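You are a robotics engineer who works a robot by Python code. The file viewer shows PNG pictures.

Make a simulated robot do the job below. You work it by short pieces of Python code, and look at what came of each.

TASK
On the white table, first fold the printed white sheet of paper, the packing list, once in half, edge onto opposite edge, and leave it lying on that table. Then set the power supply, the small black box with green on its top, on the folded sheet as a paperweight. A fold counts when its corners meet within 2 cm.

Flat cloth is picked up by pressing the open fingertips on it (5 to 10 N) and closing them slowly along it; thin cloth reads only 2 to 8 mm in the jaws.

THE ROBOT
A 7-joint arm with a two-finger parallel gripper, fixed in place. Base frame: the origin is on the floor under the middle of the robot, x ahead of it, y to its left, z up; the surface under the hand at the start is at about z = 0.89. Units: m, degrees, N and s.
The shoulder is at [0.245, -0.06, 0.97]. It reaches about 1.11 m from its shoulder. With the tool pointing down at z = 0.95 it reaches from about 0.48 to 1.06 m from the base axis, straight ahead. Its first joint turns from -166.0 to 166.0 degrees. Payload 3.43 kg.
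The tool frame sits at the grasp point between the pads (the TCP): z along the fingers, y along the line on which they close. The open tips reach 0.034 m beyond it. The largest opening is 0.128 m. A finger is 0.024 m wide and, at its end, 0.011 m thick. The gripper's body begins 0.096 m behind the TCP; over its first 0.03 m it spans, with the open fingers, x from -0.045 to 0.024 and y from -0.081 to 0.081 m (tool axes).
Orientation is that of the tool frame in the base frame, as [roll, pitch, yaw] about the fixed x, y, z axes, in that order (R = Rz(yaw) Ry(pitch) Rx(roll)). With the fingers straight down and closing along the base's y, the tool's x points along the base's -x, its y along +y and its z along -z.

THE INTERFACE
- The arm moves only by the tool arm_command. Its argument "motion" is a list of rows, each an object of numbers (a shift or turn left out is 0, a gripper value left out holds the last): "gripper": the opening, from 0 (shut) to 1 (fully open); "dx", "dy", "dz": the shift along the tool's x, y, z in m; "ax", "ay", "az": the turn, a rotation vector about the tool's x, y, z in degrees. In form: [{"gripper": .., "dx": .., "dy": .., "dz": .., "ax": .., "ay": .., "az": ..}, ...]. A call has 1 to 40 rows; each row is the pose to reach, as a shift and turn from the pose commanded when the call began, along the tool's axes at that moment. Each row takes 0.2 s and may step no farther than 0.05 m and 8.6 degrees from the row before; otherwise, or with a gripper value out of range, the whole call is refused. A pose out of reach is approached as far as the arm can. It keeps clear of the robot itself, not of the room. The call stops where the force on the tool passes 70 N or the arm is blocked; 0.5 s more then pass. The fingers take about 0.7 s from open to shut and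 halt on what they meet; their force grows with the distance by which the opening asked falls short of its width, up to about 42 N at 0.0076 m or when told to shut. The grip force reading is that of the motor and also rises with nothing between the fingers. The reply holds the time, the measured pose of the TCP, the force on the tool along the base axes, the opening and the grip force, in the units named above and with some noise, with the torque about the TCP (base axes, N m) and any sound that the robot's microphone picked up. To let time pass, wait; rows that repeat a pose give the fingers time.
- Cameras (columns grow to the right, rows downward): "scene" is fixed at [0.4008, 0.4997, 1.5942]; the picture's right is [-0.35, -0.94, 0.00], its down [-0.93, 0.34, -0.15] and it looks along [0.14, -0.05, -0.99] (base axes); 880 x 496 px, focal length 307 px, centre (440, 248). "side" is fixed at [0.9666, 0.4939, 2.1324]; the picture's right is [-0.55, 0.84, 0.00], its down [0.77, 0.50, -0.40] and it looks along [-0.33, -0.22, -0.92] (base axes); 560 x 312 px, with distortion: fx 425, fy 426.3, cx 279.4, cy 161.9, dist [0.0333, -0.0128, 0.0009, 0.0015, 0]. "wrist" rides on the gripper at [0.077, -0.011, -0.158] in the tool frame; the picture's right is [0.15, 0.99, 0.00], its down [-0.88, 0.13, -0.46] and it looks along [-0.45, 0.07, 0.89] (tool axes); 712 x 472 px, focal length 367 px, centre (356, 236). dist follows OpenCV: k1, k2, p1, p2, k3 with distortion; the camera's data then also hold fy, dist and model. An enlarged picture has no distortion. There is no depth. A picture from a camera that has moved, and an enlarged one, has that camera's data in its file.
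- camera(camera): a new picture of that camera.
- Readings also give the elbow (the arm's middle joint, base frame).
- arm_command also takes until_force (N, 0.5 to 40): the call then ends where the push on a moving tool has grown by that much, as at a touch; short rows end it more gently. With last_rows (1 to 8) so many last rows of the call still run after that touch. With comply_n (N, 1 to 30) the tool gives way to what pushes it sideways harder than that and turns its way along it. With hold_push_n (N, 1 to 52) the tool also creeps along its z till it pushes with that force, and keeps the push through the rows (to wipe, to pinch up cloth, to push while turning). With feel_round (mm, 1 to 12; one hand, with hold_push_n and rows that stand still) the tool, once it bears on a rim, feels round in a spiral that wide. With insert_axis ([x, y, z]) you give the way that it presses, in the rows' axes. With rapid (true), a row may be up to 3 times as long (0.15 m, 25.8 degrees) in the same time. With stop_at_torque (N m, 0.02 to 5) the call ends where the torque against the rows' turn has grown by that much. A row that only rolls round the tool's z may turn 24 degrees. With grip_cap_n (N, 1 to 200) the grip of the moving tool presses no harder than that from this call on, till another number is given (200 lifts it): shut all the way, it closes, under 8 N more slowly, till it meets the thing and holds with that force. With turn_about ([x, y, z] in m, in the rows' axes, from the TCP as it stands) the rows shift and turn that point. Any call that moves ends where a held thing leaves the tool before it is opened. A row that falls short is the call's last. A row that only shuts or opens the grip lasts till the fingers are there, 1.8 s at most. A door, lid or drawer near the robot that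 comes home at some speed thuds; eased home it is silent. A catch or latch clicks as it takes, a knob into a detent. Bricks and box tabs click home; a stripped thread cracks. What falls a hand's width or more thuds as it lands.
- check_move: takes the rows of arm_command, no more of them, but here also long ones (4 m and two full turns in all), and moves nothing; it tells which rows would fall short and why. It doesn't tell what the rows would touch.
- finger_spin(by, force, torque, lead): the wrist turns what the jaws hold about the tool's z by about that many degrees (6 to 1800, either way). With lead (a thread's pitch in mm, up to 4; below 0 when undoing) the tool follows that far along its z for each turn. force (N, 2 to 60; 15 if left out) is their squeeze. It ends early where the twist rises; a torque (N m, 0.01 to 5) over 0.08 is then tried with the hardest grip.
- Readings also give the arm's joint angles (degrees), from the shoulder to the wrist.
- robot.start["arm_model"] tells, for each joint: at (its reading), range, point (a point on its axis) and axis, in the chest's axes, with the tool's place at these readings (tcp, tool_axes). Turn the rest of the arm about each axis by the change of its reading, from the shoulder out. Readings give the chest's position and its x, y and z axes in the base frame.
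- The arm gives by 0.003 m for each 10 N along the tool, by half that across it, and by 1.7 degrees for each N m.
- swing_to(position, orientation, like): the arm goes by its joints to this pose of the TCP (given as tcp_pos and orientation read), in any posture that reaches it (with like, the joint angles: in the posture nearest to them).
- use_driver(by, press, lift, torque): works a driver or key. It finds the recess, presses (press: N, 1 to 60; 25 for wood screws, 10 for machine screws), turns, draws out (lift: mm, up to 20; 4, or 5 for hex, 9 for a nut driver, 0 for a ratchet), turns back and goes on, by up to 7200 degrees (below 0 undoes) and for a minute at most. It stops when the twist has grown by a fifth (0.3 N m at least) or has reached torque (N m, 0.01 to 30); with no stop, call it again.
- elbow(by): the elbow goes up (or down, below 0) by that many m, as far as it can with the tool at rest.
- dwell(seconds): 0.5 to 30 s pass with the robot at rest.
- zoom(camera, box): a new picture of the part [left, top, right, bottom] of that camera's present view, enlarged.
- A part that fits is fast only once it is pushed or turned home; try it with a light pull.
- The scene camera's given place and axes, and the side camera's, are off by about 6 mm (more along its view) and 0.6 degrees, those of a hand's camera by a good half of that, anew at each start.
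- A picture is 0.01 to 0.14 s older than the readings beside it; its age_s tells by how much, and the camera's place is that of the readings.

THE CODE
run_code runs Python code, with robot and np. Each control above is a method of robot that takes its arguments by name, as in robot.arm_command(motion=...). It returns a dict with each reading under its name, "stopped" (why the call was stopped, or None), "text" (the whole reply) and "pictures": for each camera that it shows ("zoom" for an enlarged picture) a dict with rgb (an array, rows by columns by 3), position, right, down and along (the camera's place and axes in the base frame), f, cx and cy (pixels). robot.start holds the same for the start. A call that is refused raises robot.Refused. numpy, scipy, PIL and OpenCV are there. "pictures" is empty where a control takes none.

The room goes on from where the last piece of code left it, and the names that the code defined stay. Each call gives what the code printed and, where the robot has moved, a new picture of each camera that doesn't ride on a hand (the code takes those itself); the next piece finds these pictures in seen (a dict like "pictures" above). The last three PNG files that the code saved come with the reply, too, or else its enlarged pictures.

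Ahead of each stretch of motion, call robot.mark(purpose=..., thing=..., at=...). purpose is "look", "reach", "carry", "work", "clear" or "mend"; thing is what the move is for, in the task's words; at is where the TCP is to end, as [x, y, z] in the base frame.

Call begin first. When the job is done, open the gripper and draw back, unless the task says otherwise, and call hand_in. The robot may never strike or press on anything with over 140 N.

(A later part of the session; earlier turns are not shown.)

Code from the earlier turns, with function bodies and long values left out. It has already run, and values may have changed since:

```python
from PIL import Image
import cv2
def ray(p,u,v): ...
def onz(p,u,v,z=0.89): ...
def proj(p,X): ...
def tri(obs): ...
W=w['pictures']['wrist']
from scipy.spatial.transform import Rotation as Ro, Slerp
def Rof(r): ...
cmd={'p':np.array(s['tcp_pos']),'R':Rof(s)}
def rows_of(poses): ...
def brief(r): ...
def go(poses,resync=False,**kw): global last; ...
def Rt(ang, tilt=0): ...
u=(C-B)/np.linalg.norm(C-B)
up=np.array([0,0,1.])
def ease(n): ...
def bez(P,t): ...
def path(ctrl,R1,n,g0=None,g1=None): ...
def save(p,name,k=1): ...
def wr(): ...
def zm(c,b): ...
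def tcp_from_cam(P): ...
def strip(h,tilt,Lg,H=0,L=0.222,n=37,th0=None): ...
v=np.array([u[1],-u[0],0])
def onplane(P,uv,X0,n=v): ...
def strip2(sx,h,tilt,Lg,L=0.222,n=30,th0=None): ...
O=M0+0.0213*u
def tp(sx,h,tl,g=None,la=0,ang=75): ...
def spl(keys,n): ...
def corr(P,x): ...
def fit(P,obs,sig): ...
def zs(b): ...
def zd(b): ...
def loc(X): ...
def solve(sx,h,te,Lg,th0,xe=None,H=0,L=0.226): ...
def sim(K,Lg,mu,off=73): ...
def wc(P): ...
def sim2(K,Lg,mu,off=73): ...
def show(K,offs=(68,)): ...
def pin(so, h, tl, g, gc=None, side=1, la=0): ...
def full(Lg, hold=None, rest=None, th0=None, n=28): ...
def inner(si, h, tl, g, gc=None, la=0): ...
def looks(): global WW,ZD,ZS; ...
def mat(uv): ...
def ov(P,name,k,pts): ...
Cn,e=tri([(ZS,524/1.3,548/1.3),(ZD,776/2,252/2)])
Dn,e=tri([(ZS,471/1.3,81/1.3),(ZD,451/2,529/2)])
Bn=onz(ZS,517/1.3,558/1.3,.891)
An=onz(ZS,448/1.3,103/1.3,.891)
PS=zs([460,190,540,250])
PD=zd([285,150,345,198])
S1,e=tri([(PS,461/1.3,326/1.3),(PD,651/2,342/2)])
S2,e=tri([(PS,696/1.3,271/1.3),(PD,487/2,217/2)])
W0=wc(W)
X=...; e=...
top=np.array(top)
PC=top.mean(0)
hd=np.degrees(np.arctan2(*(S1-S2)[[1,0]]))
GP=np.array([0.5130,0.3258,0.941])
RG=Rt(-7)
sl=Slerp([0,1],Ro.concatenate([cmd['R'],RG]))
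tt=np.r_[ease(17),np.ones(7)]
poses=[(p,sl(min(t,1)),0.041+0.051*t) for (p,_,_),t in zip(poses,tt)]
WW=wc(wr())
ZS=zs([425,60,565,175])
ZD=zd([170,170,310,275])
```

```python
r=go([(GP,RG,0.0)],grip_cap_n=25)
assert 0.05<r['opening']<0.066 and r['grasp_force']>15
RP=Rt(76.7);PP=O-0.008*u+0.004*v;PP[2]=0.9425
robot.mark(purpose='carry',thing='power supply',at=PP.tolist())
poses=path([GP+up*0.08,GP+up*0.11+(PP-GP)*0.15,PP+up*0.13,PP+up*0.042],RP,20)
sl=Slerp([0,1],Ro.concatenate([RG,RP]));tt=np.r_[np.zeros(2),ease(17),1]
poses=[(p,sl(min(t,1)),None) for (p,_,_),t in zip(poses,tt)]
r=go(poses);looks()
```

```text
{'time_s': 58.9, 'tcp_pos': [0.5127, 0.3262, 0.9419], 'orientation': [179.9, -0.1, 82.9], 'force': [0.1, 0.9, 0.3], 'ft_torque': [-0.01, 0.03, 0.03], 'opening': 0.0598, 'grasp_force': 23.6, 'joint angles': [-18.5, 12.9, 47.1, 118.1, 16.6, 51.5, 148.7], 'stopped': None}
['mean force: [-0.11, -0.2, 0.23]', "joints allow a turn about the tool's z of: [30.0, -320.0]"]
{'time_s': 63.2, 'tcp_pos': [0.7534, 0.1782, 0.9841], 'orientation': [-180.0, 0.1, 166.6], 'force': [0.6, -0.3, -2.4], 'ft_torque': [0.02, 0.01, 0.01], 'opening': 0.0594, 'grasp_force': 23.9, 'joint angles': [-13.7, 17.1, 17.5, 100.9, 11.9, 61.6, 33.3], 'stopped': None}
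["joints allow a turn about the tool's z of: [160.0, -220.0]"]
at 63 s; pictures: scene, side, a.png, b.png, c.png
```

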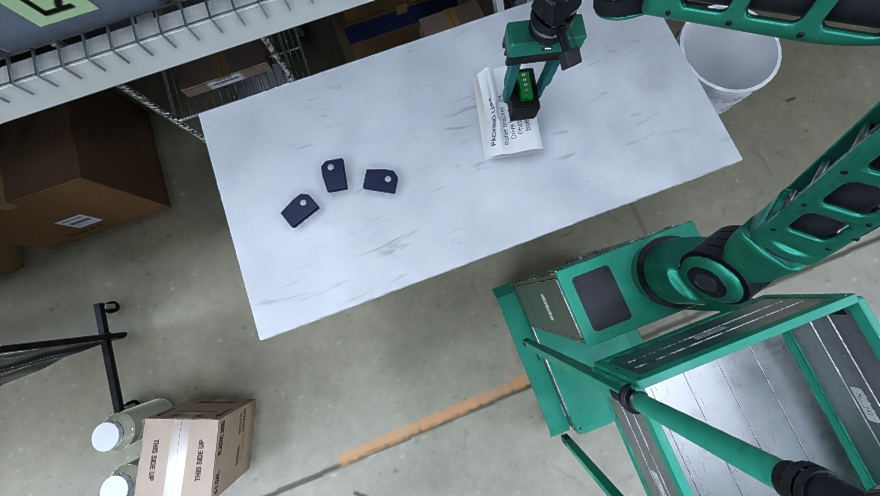

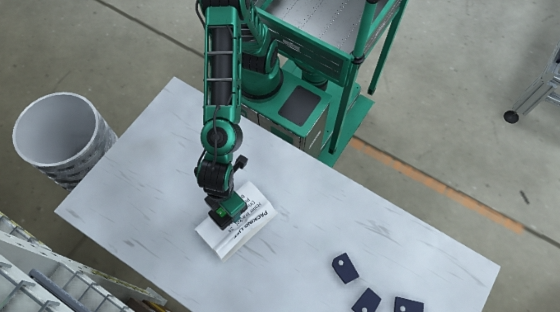

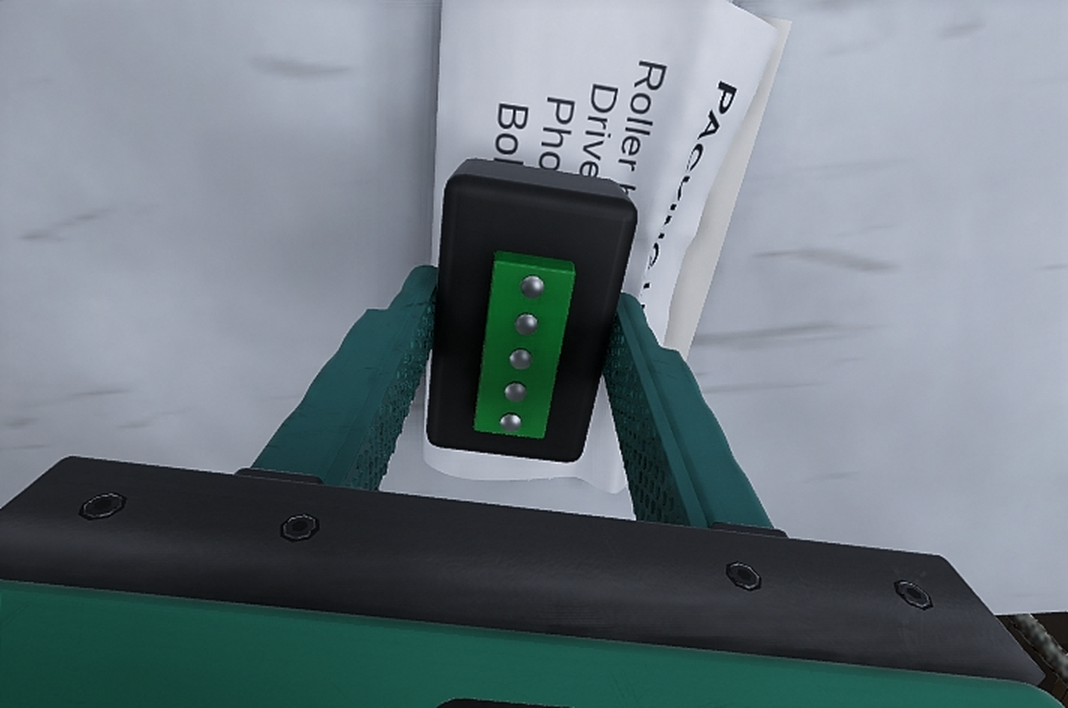

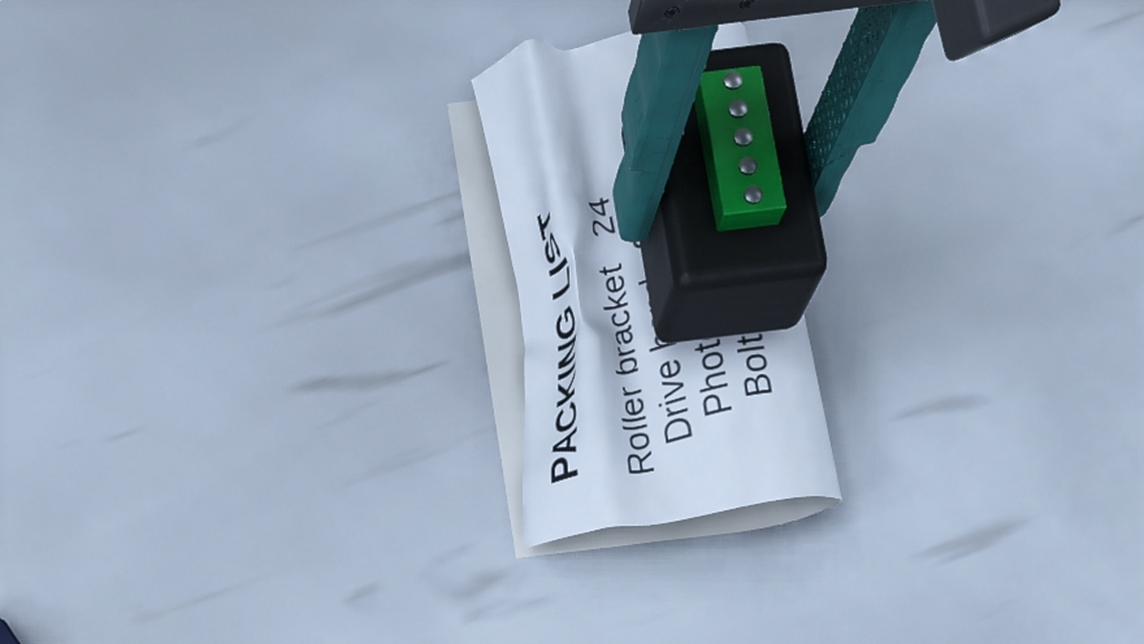

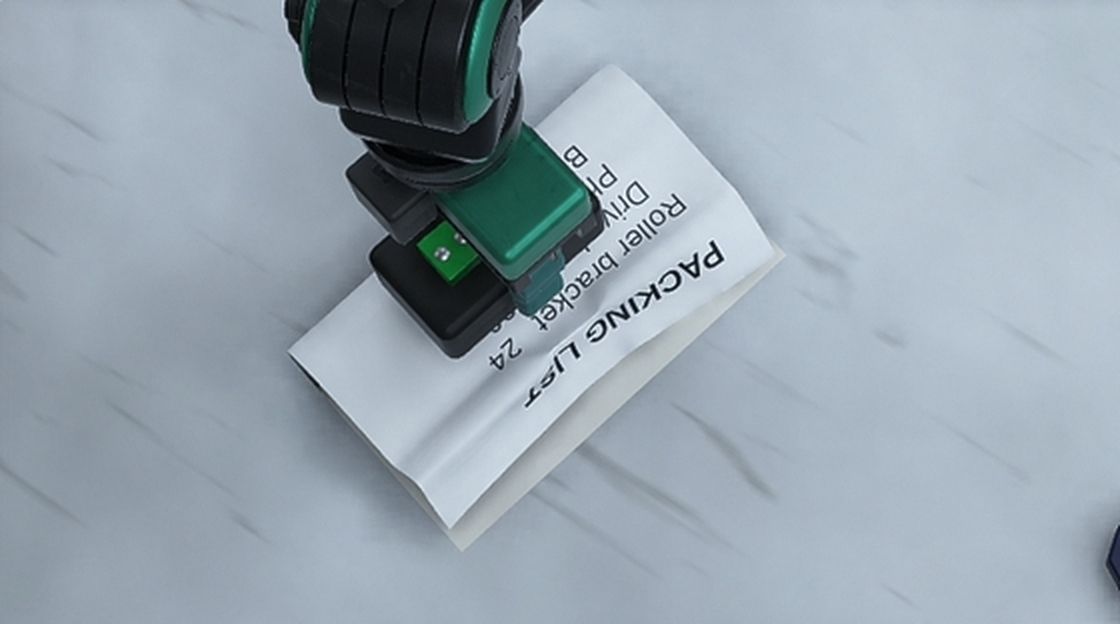

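```python
poses=[(PP+up*h,RP,None) for h in (0.037,0.032,0.027,0.022,0.017,0.012,0.008,0.005,0.003,0.001,-0.001,-0.003,-0.005)]
r=go(poses,until_force=6);looks()
```

```text
{'time_s': 66.4, 'tcp_pos': [0.7543, 0.1785, 0.9414], 'orientation': [179.9, 0.0, 166.5], 'force': [0.6, 0.8, 1.3], 'ft_torque': [0.08, 0.03, -0.02], 'opening': 0.0594, 'grasp_force': 23.8, 'joint angles': [-13.3, 19.4, 17.6, 104.2, 11.1, 56.1, 34.1], 'stopped': "stopped in row 13: the force on the tool changed by as much as was asked; the commanded pose now lies on the row's line, as far along as the tool got"}
["joints allow a turn about the tool's z of: [150.0, -220.0]", "stopped in row 13: the force on the tool changed by as much as was asked; the commanded pose now lies on the row's line, as far along as the tool got"]
at 66 s; pictures: scene, side, a.png, b.png, c.png
```

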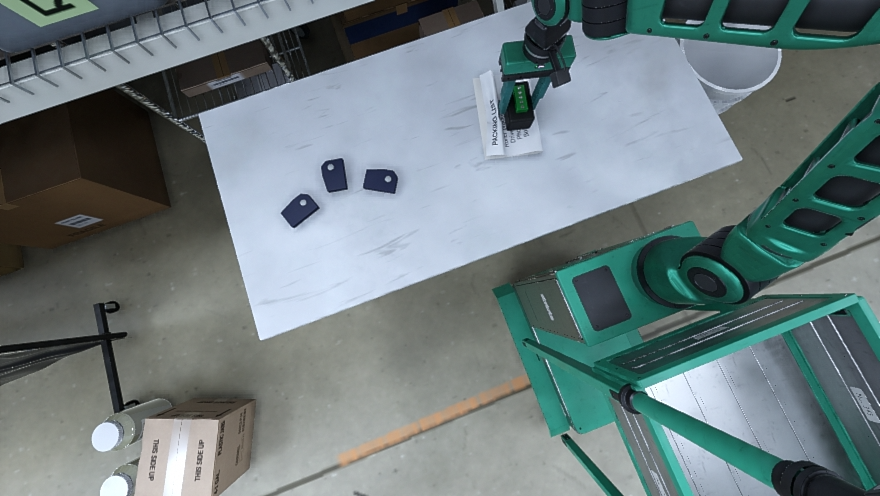

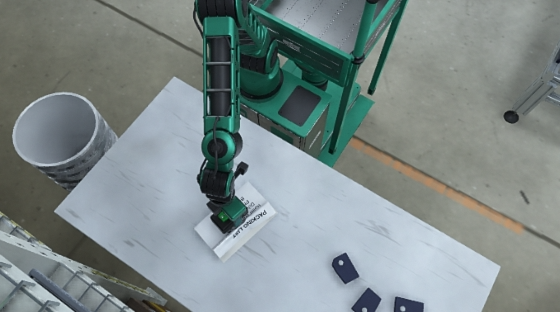

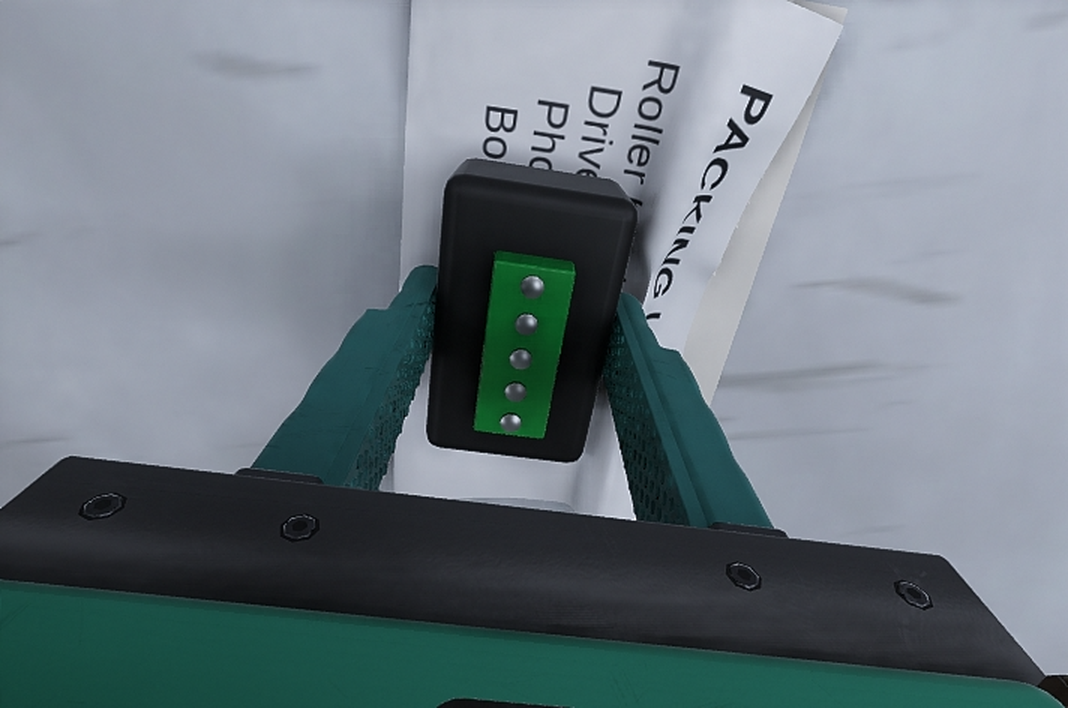

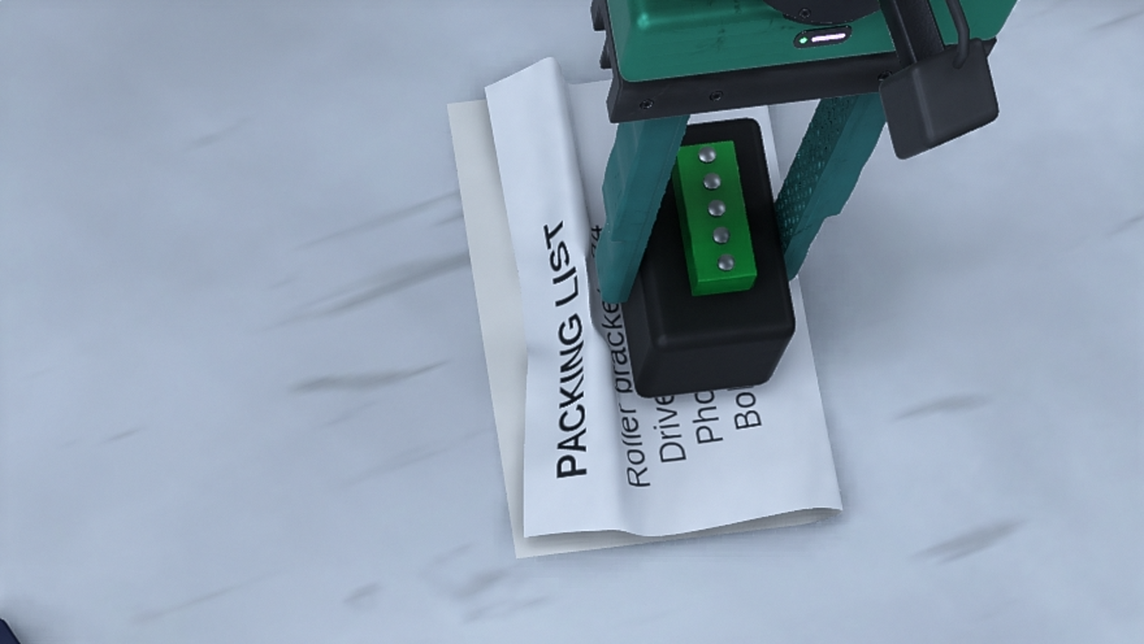

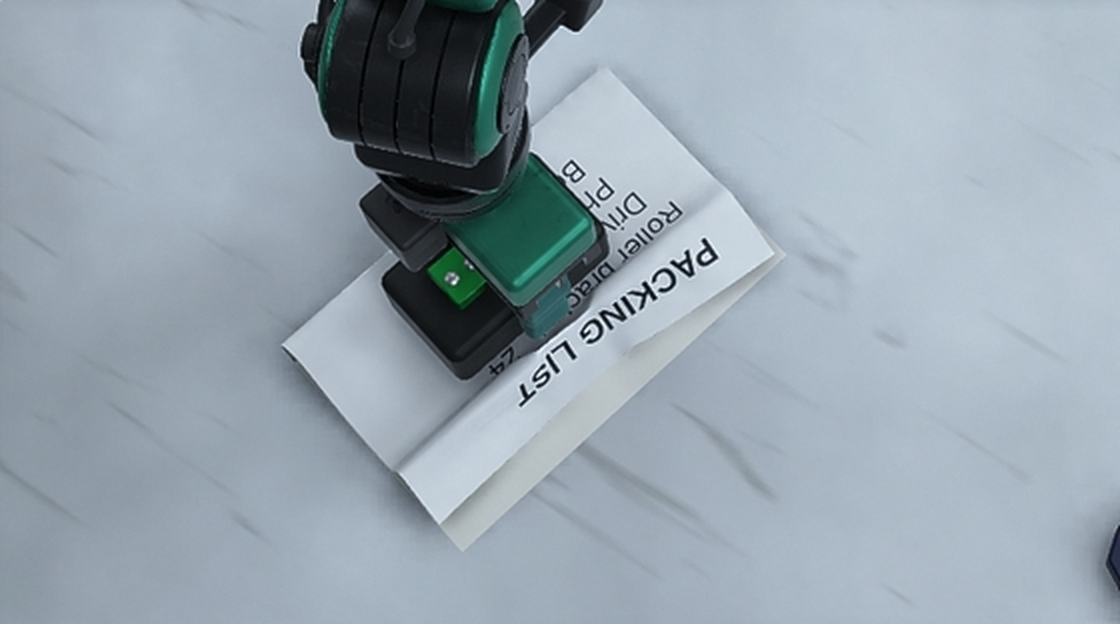

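```python
Cn,e=tri([(ZS,524/1.3,537/1.3),(ZD,776/2,253/2)]);print('C',loc(Cn),e)
Dn,e=tri([(ZS,484.5/1.3,87/1.3),(ZD,441/2,526/2)]);print('D',loc(Dn),e)
Bn=onz(ZS,517/1.3,558/1.3,.891);An=onz(ZS,447/1.3,103/1.3,.891)
print('B',loc(Bn),'A',loc(An),np.linalg.norm(Cn-Bn),np.linalg.norm(Dn-An))
def corners():
    global QA,QB,QC,QD
    QA=zs([464,66,500,86]);QB=zd([208,250,237,266]);QC=zs([472,146,508,166]);QD=zd([260,204,289,220])
    a=np.hstack([cv2.resize(QA['rgb'],(560,316)),cv2.resize(QB['rgb'],(560,316))]);b=np.hstack([cv2.resize(QC['rgb'],(560,316)),cv2.resize(QD['rgb'],(560,316))])
    save(QA,'a.png');save(QB,'b.png',2);Image.fromarray(b).save('c.png')
corners()
```

```text
C [ 0.0778 -0.104   0.0083] [np.float64(3.9422011424811526e-05), np.float64(3.942201142484622e-05)]
D [0.0709 0.1066 0.007 ] [np.float64(0.000526266561678118), np.float64(0.000526266561678242)]
B [ 0.0801 -0.109  -0.0005] A [ 0.0862  0.1063 -0.0005] 0.01042509149659522 0.01707501299058777
at 66 s; pictures: a.png, b.png, c.png
```

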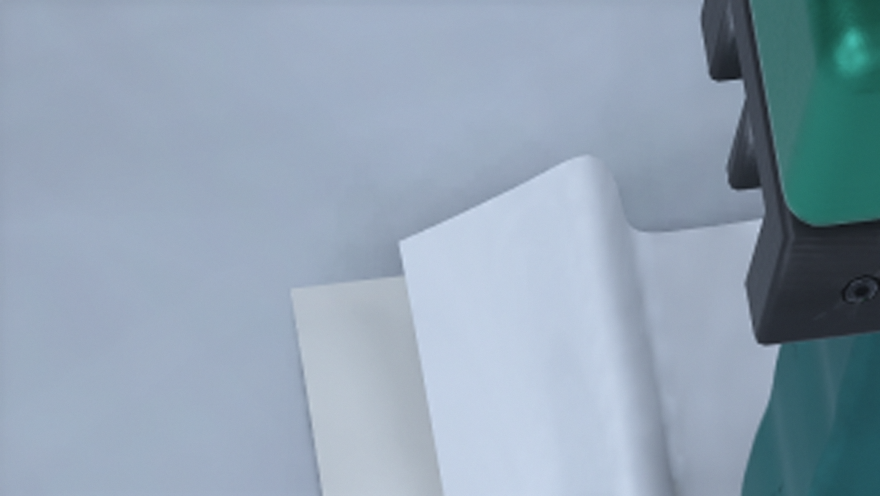

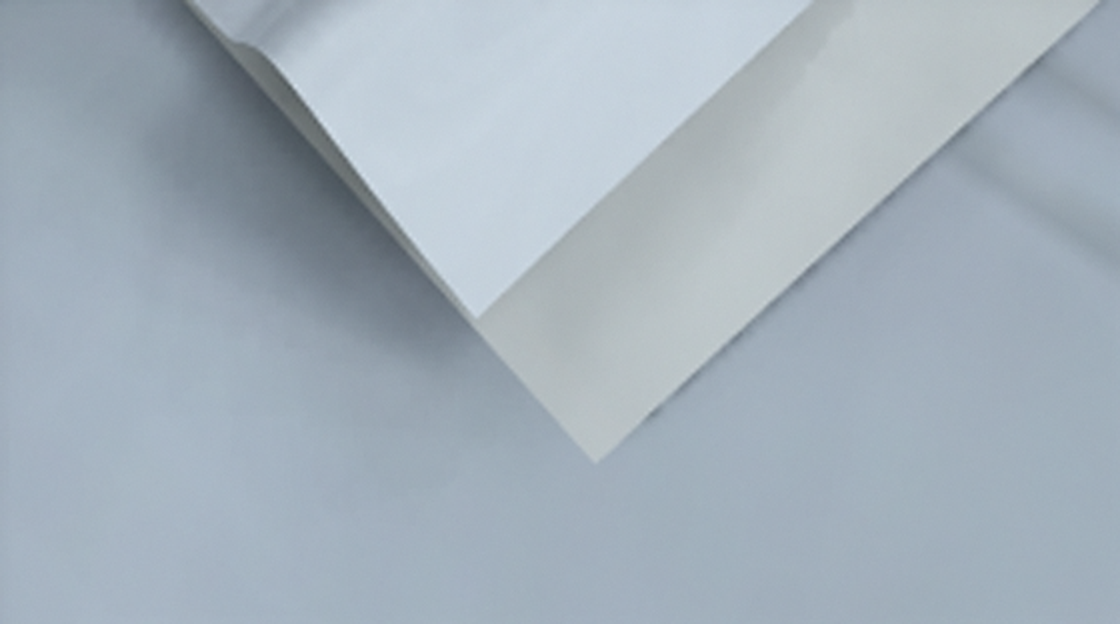

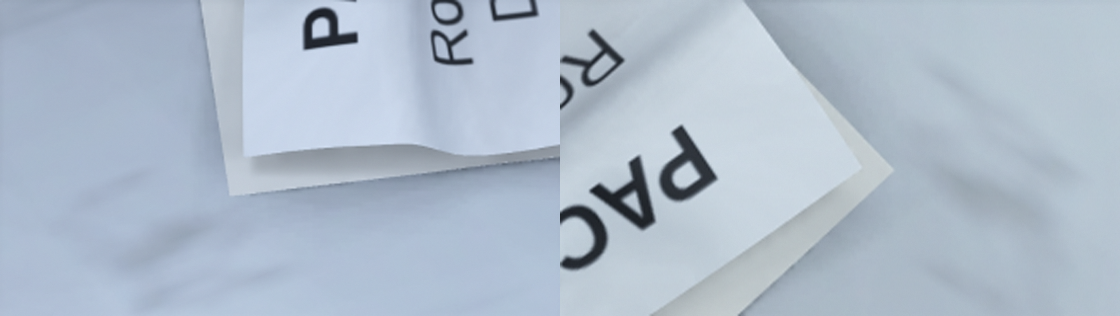

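```python
Dn,e=tri([(QA,398.5,241),(QB,477/2,319/2)]);print('D',loc(Dn),e)
An,e=tri([(QA,290.5,289),(QB,596/2,464/2)]);print('A',loc(An),e,np.linalg.norm(Dn-An))
X,e=tri([(QA,585,155),(QB,262/2,50/2)]);print('ridge D',loc(X),e)
X,e=tri([(ZS,527/1.3,350/1.3),(ZD,630/2,351/2)]);print('mid',loc(X),e)
print(loc(onz(ZS,521/1.3,290/1.3,.893)),loc(onz(ZS,476/1.3,290/1.3,.891)))
```

```text
D [0.0703 0.1064 0.0071] [np.float64(7.910765843566161e-05), np.float64(7.910765843561133e-05)]
A [ 0.0862  0.1064 -0.0014] [np.float64(6.55782429684133e-05), np.float64(6.55782429683849e-05)] 0.018038235168577464
ridge D [0.0427 0.1061 0.0229] [np.float64(0.0013401001717699992), np.float64(0.0013401001717699803)]
mid [ 0.0659 -0.0174  0.004 ] [np.float64(0.00018782283793170723), np.float64(0.00018782283793177695)]
[0.0645 0.0123 0.0015] [ 0.0835  0.0155 -0.0005]
at 66 s; pictures: none, as the robot has not moved
```

```python
P2=O+0.040*u+0.003*v;P2[2]=0.9425
robot.mark(purpose='mend',thing='power supply',at=P2.tolist())
p0=cmd['p'].copy()
r=go(path([p0+up*0.05,(p0+P2)/2+up*0.05,P2+up*0.05,P2+up*0.035],RP,10))
poses=[(P2+up*h,RP,None) for h in (0.03,0.025,0.02,0.015,0.011,0.008,0.005,0.003,0.001,-0.001,-0.003,-0.005,-0.007,-0.009)]
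r=go(poses,until_force=8);looks()
```

```text
{'time_s': 68.9, 'tcp_pos': [0.7654, 0.2228, 0.9771], 'orientation': [-180.0, 0.1, 166.5], 'force': [0.9, -0.3, -2.3], 'ft_torque': [-0.01, -0.02, -0.03], 'opening': 0.0594, 'grasp_force': 23.9, 'joint angles': [-18.0, 21.3, 17.8, 95.9, 15.1, 62.3, 34.6], 'stopped': None}
["joints allow a turn about the tool's z of: [170.0, -250.0]"]
{'time_s': 72.0, 'tcp_pos': [0.766, 0.2243, 0.9418], 'orientation': [-180.0, 0.1, 166.6], 'force': [-0.2, 0.1, 1.3], 'ft_torque': [0.04, 0.02, 0.01], 'opening': 0.0594, 'grasp_force': 23.5, 'joint angles': [-17.6, 23.2, 18.2, 98.5, 14.4, 58.0, 35.4], 'stopped': "stopped in row 13: the force on the tool changed by as much as was asked; the commanded pose now lies on the row's line, as far along as the tool got"}
["joints allow a turn about the tool's z of: [160.0, -240.0]", "stopped in row 13: the force on the tool changed by as much as was asked; the commanded pose now lies on the row's line, as far along as the tool got"]
at 72 s; pictures: scene, side, a.png, b.png, c.png
```

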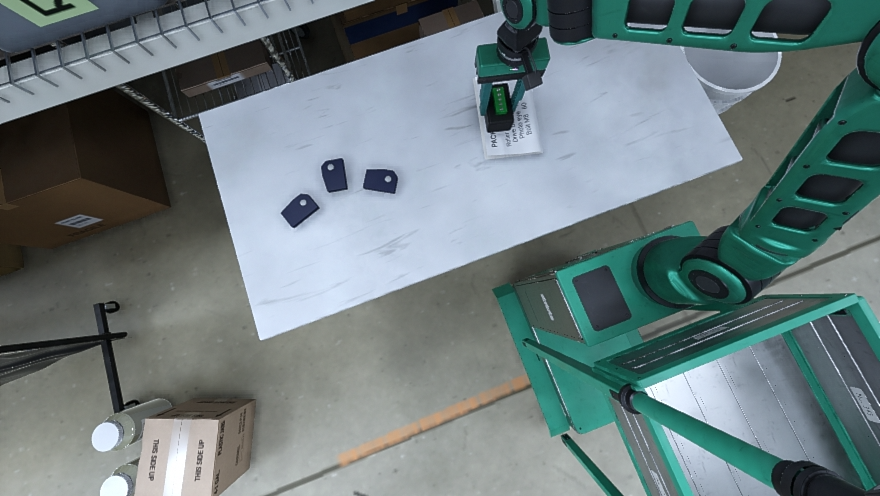

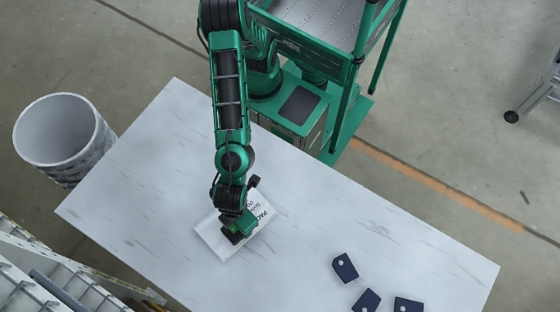

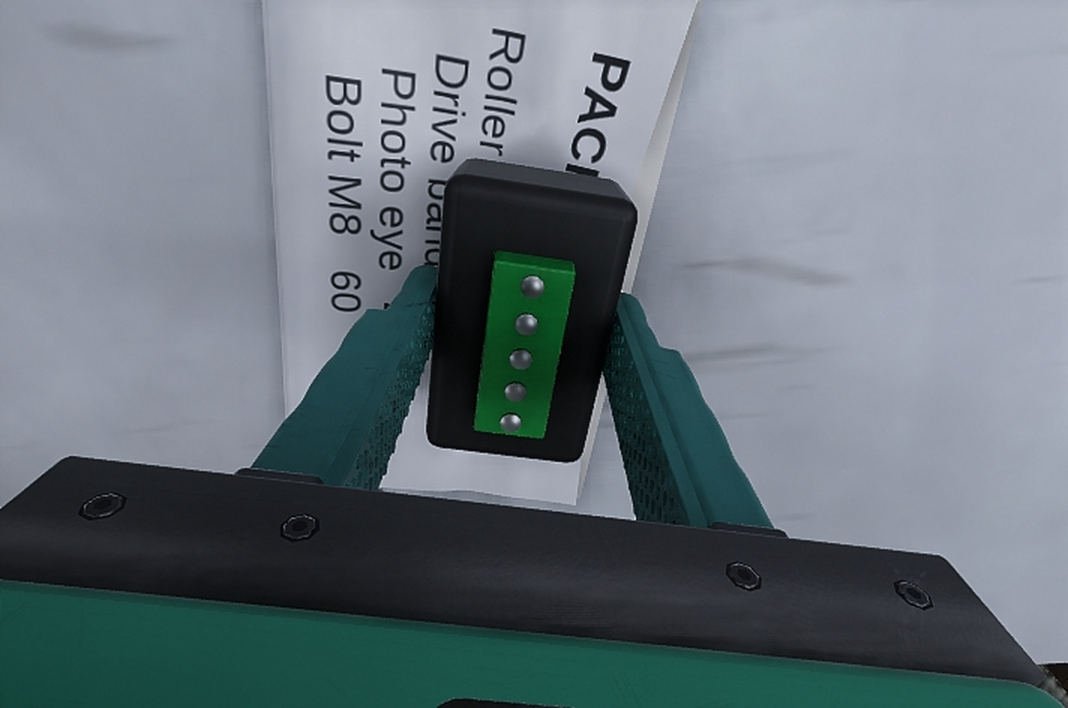

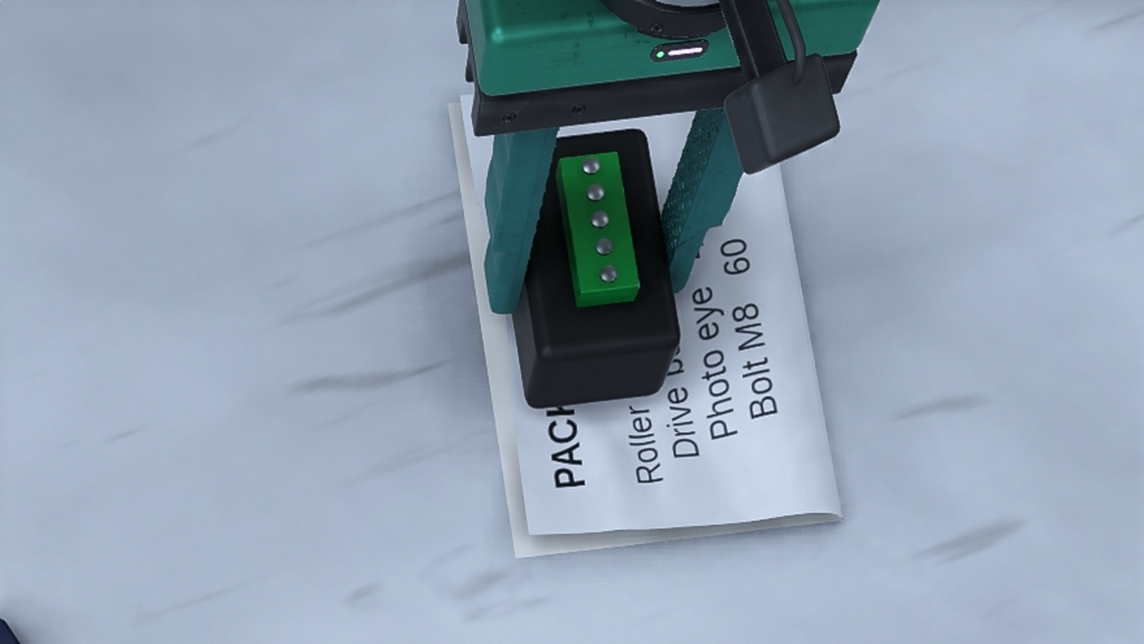

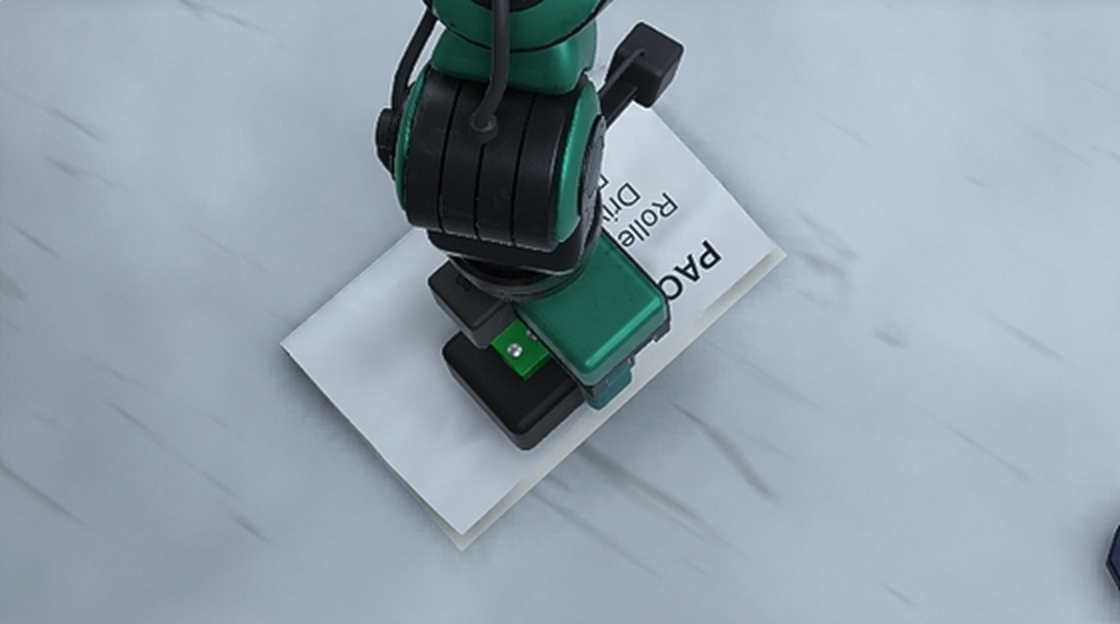

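```python
Cn,e=tri([(ZS,530/1.3,535/1.3),(ZD,773/2,247/2)]);print('C',loc(Cn),e)
Dn,e=tri([(ZS,460/1.3,96/1.3),(ZD,462/2,535/2)]);print('D',loc(Dn),e)
Bn=onz(ZS,516/1.3,558/1.3,.891);An=onz(ZS,447/1.3,103/1.3,.891)
g1,g2=np.linalg.norm(Cn-Bn),np.linalg.norm(Dn-An);print(g1,g2)
if max(g1,g2)<0.0165:
    p0=cmd['p'].copy();END=p0+np.array([-0.07,-0.10,0.17])
    robot.mark(purpose='clear',thing='power supply',at=END.tolist())
    poses=[(p0,RP,0.085)]+path([p0+up*0.11,p0+up*0.16,END],RP,14)
    r=go(poses)
    ZS=zs([450,62,570,172]);save(ZS,'a.png',1.3)
    ZD=zd([170,175,300,270]);save(ZD,'b.png',2)
    save(wr(),'c.png',1.3)
```

```text
C [ 0.0754 -0.1045  0.0109] [np.float64(0.0002863788497445613), np.float64(0.0002863788497445305)]
D [0.082  0.1018 0.0091] [np.float64(2.6469228465674144e-05), np.float64(2.646922846579917e-05)]
0.013260072523894927 0.011456369903910229
{'time_s': 75.7, 'tcp_pos': [0.6951, 0.1233, 1.112], 'orientation': [-180.0, 0.0, 166.6], 'force': [0.1, 0.6, 0.3], 'ft_torque': [-0.01, 0.04, -0.01], 'opening': 0.0847, 'grasp_force': 0.0, 'joint angles': [-7.9, 3.3, 17.2, 99.8, 6.0, 76.3, 32.7], 'stopped': None}
["joints allow a turn about the tool's z of: [180.0, -210.0]"]
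at 76 s; pictures: scene, side, a.png, b.png, c.png
```

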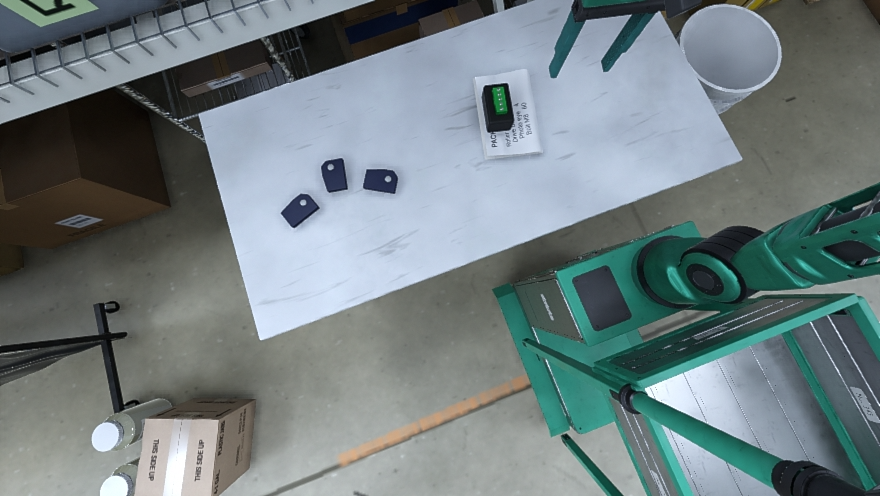

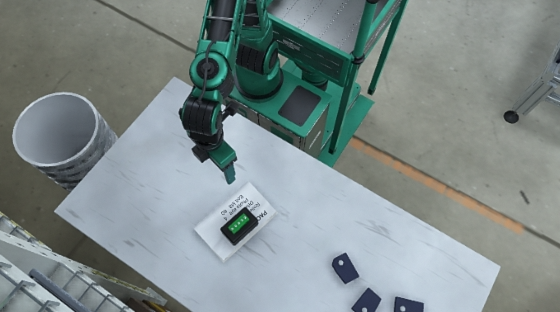

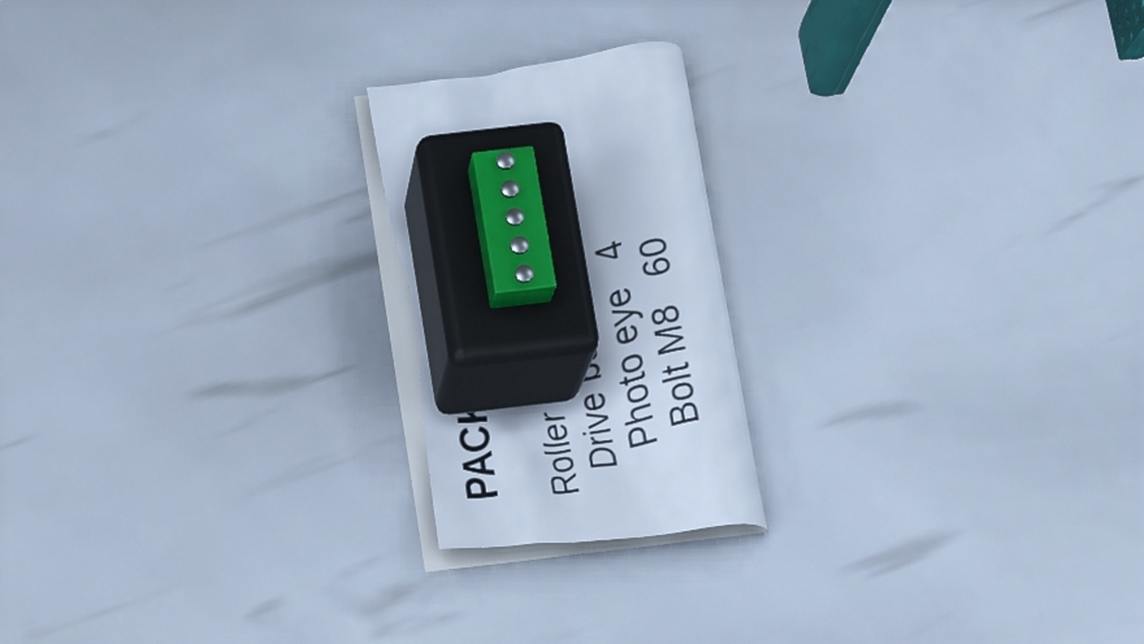

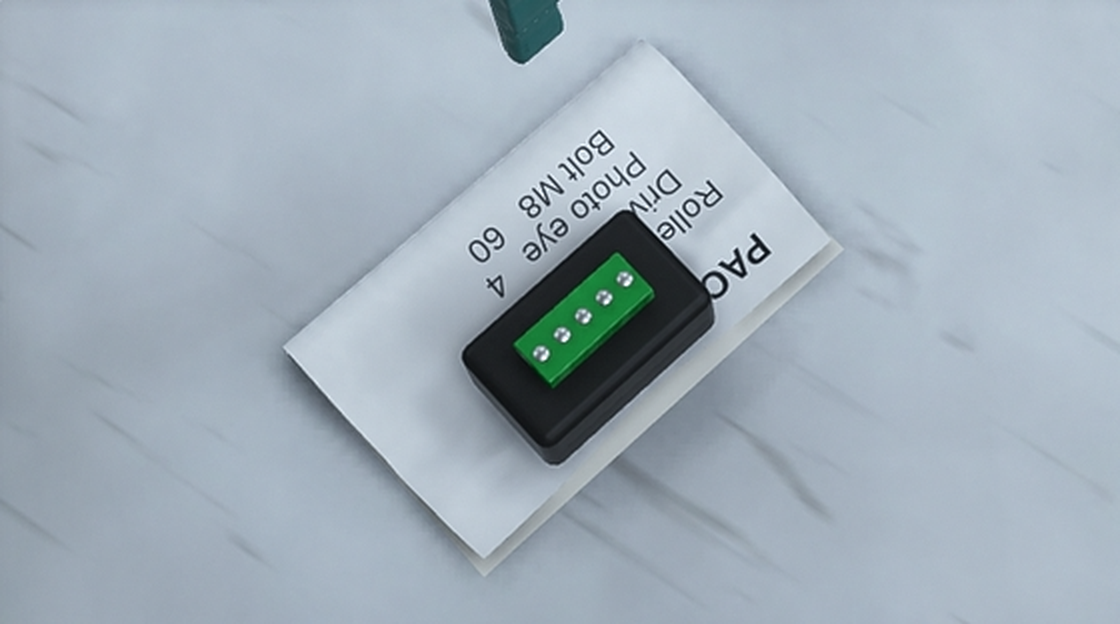

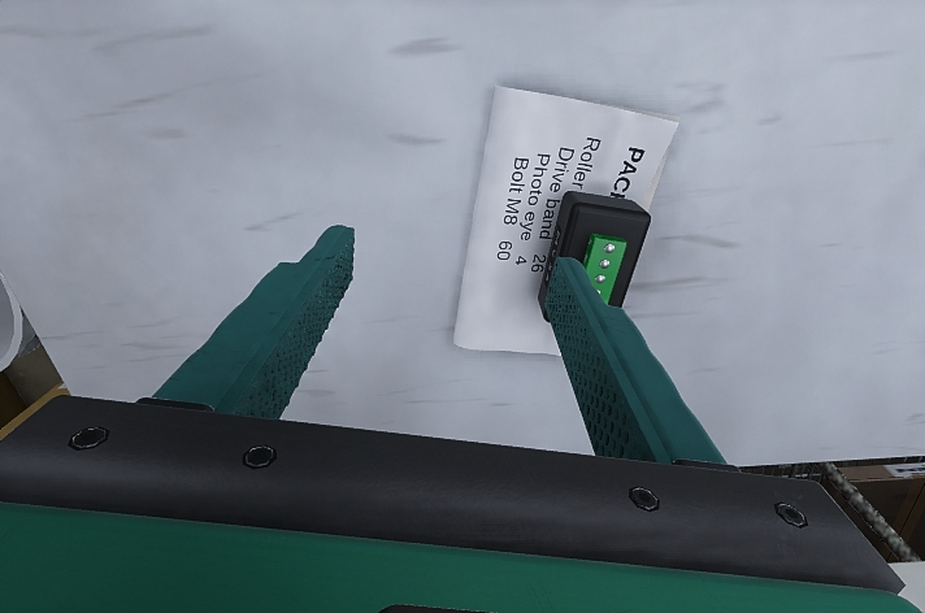

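```python
pt={}
for k,a,b in [('C',(439,549),(829,240)),('B',(425.5,572),(844,249)),('D',(367,88),(484,559)),('A',(354,97),(484,576))]:
    pt[k],e=tri([(ZS,a[0]/1.3,a[1]/1.3),(ZD,b[0]/2,b[1]/2)]);print(k,loc(pt[k]),np.round(e,4))
print(np.linalg.norm(pt['C']-pt['B']),np.linalg.norm(pt['D']-pt['A']))
```

```text
C [ 0.0757 -0.1048  0.0105] [0.0005 0.0005]
B [ 0.0805 -0.1092 -0.0005] [0. 0.]
D [0.082  0.1019 0.0093] [0.0001 0.0001]
A [ 0.0857  0.1063 -0.0012] [0.0002 0.0002]
0.012731328059145957 0.011964606773088693
at 76 s; pictures: none, as the robot has not moved
```

Request:
hand_in()

```text
Handed in.
```

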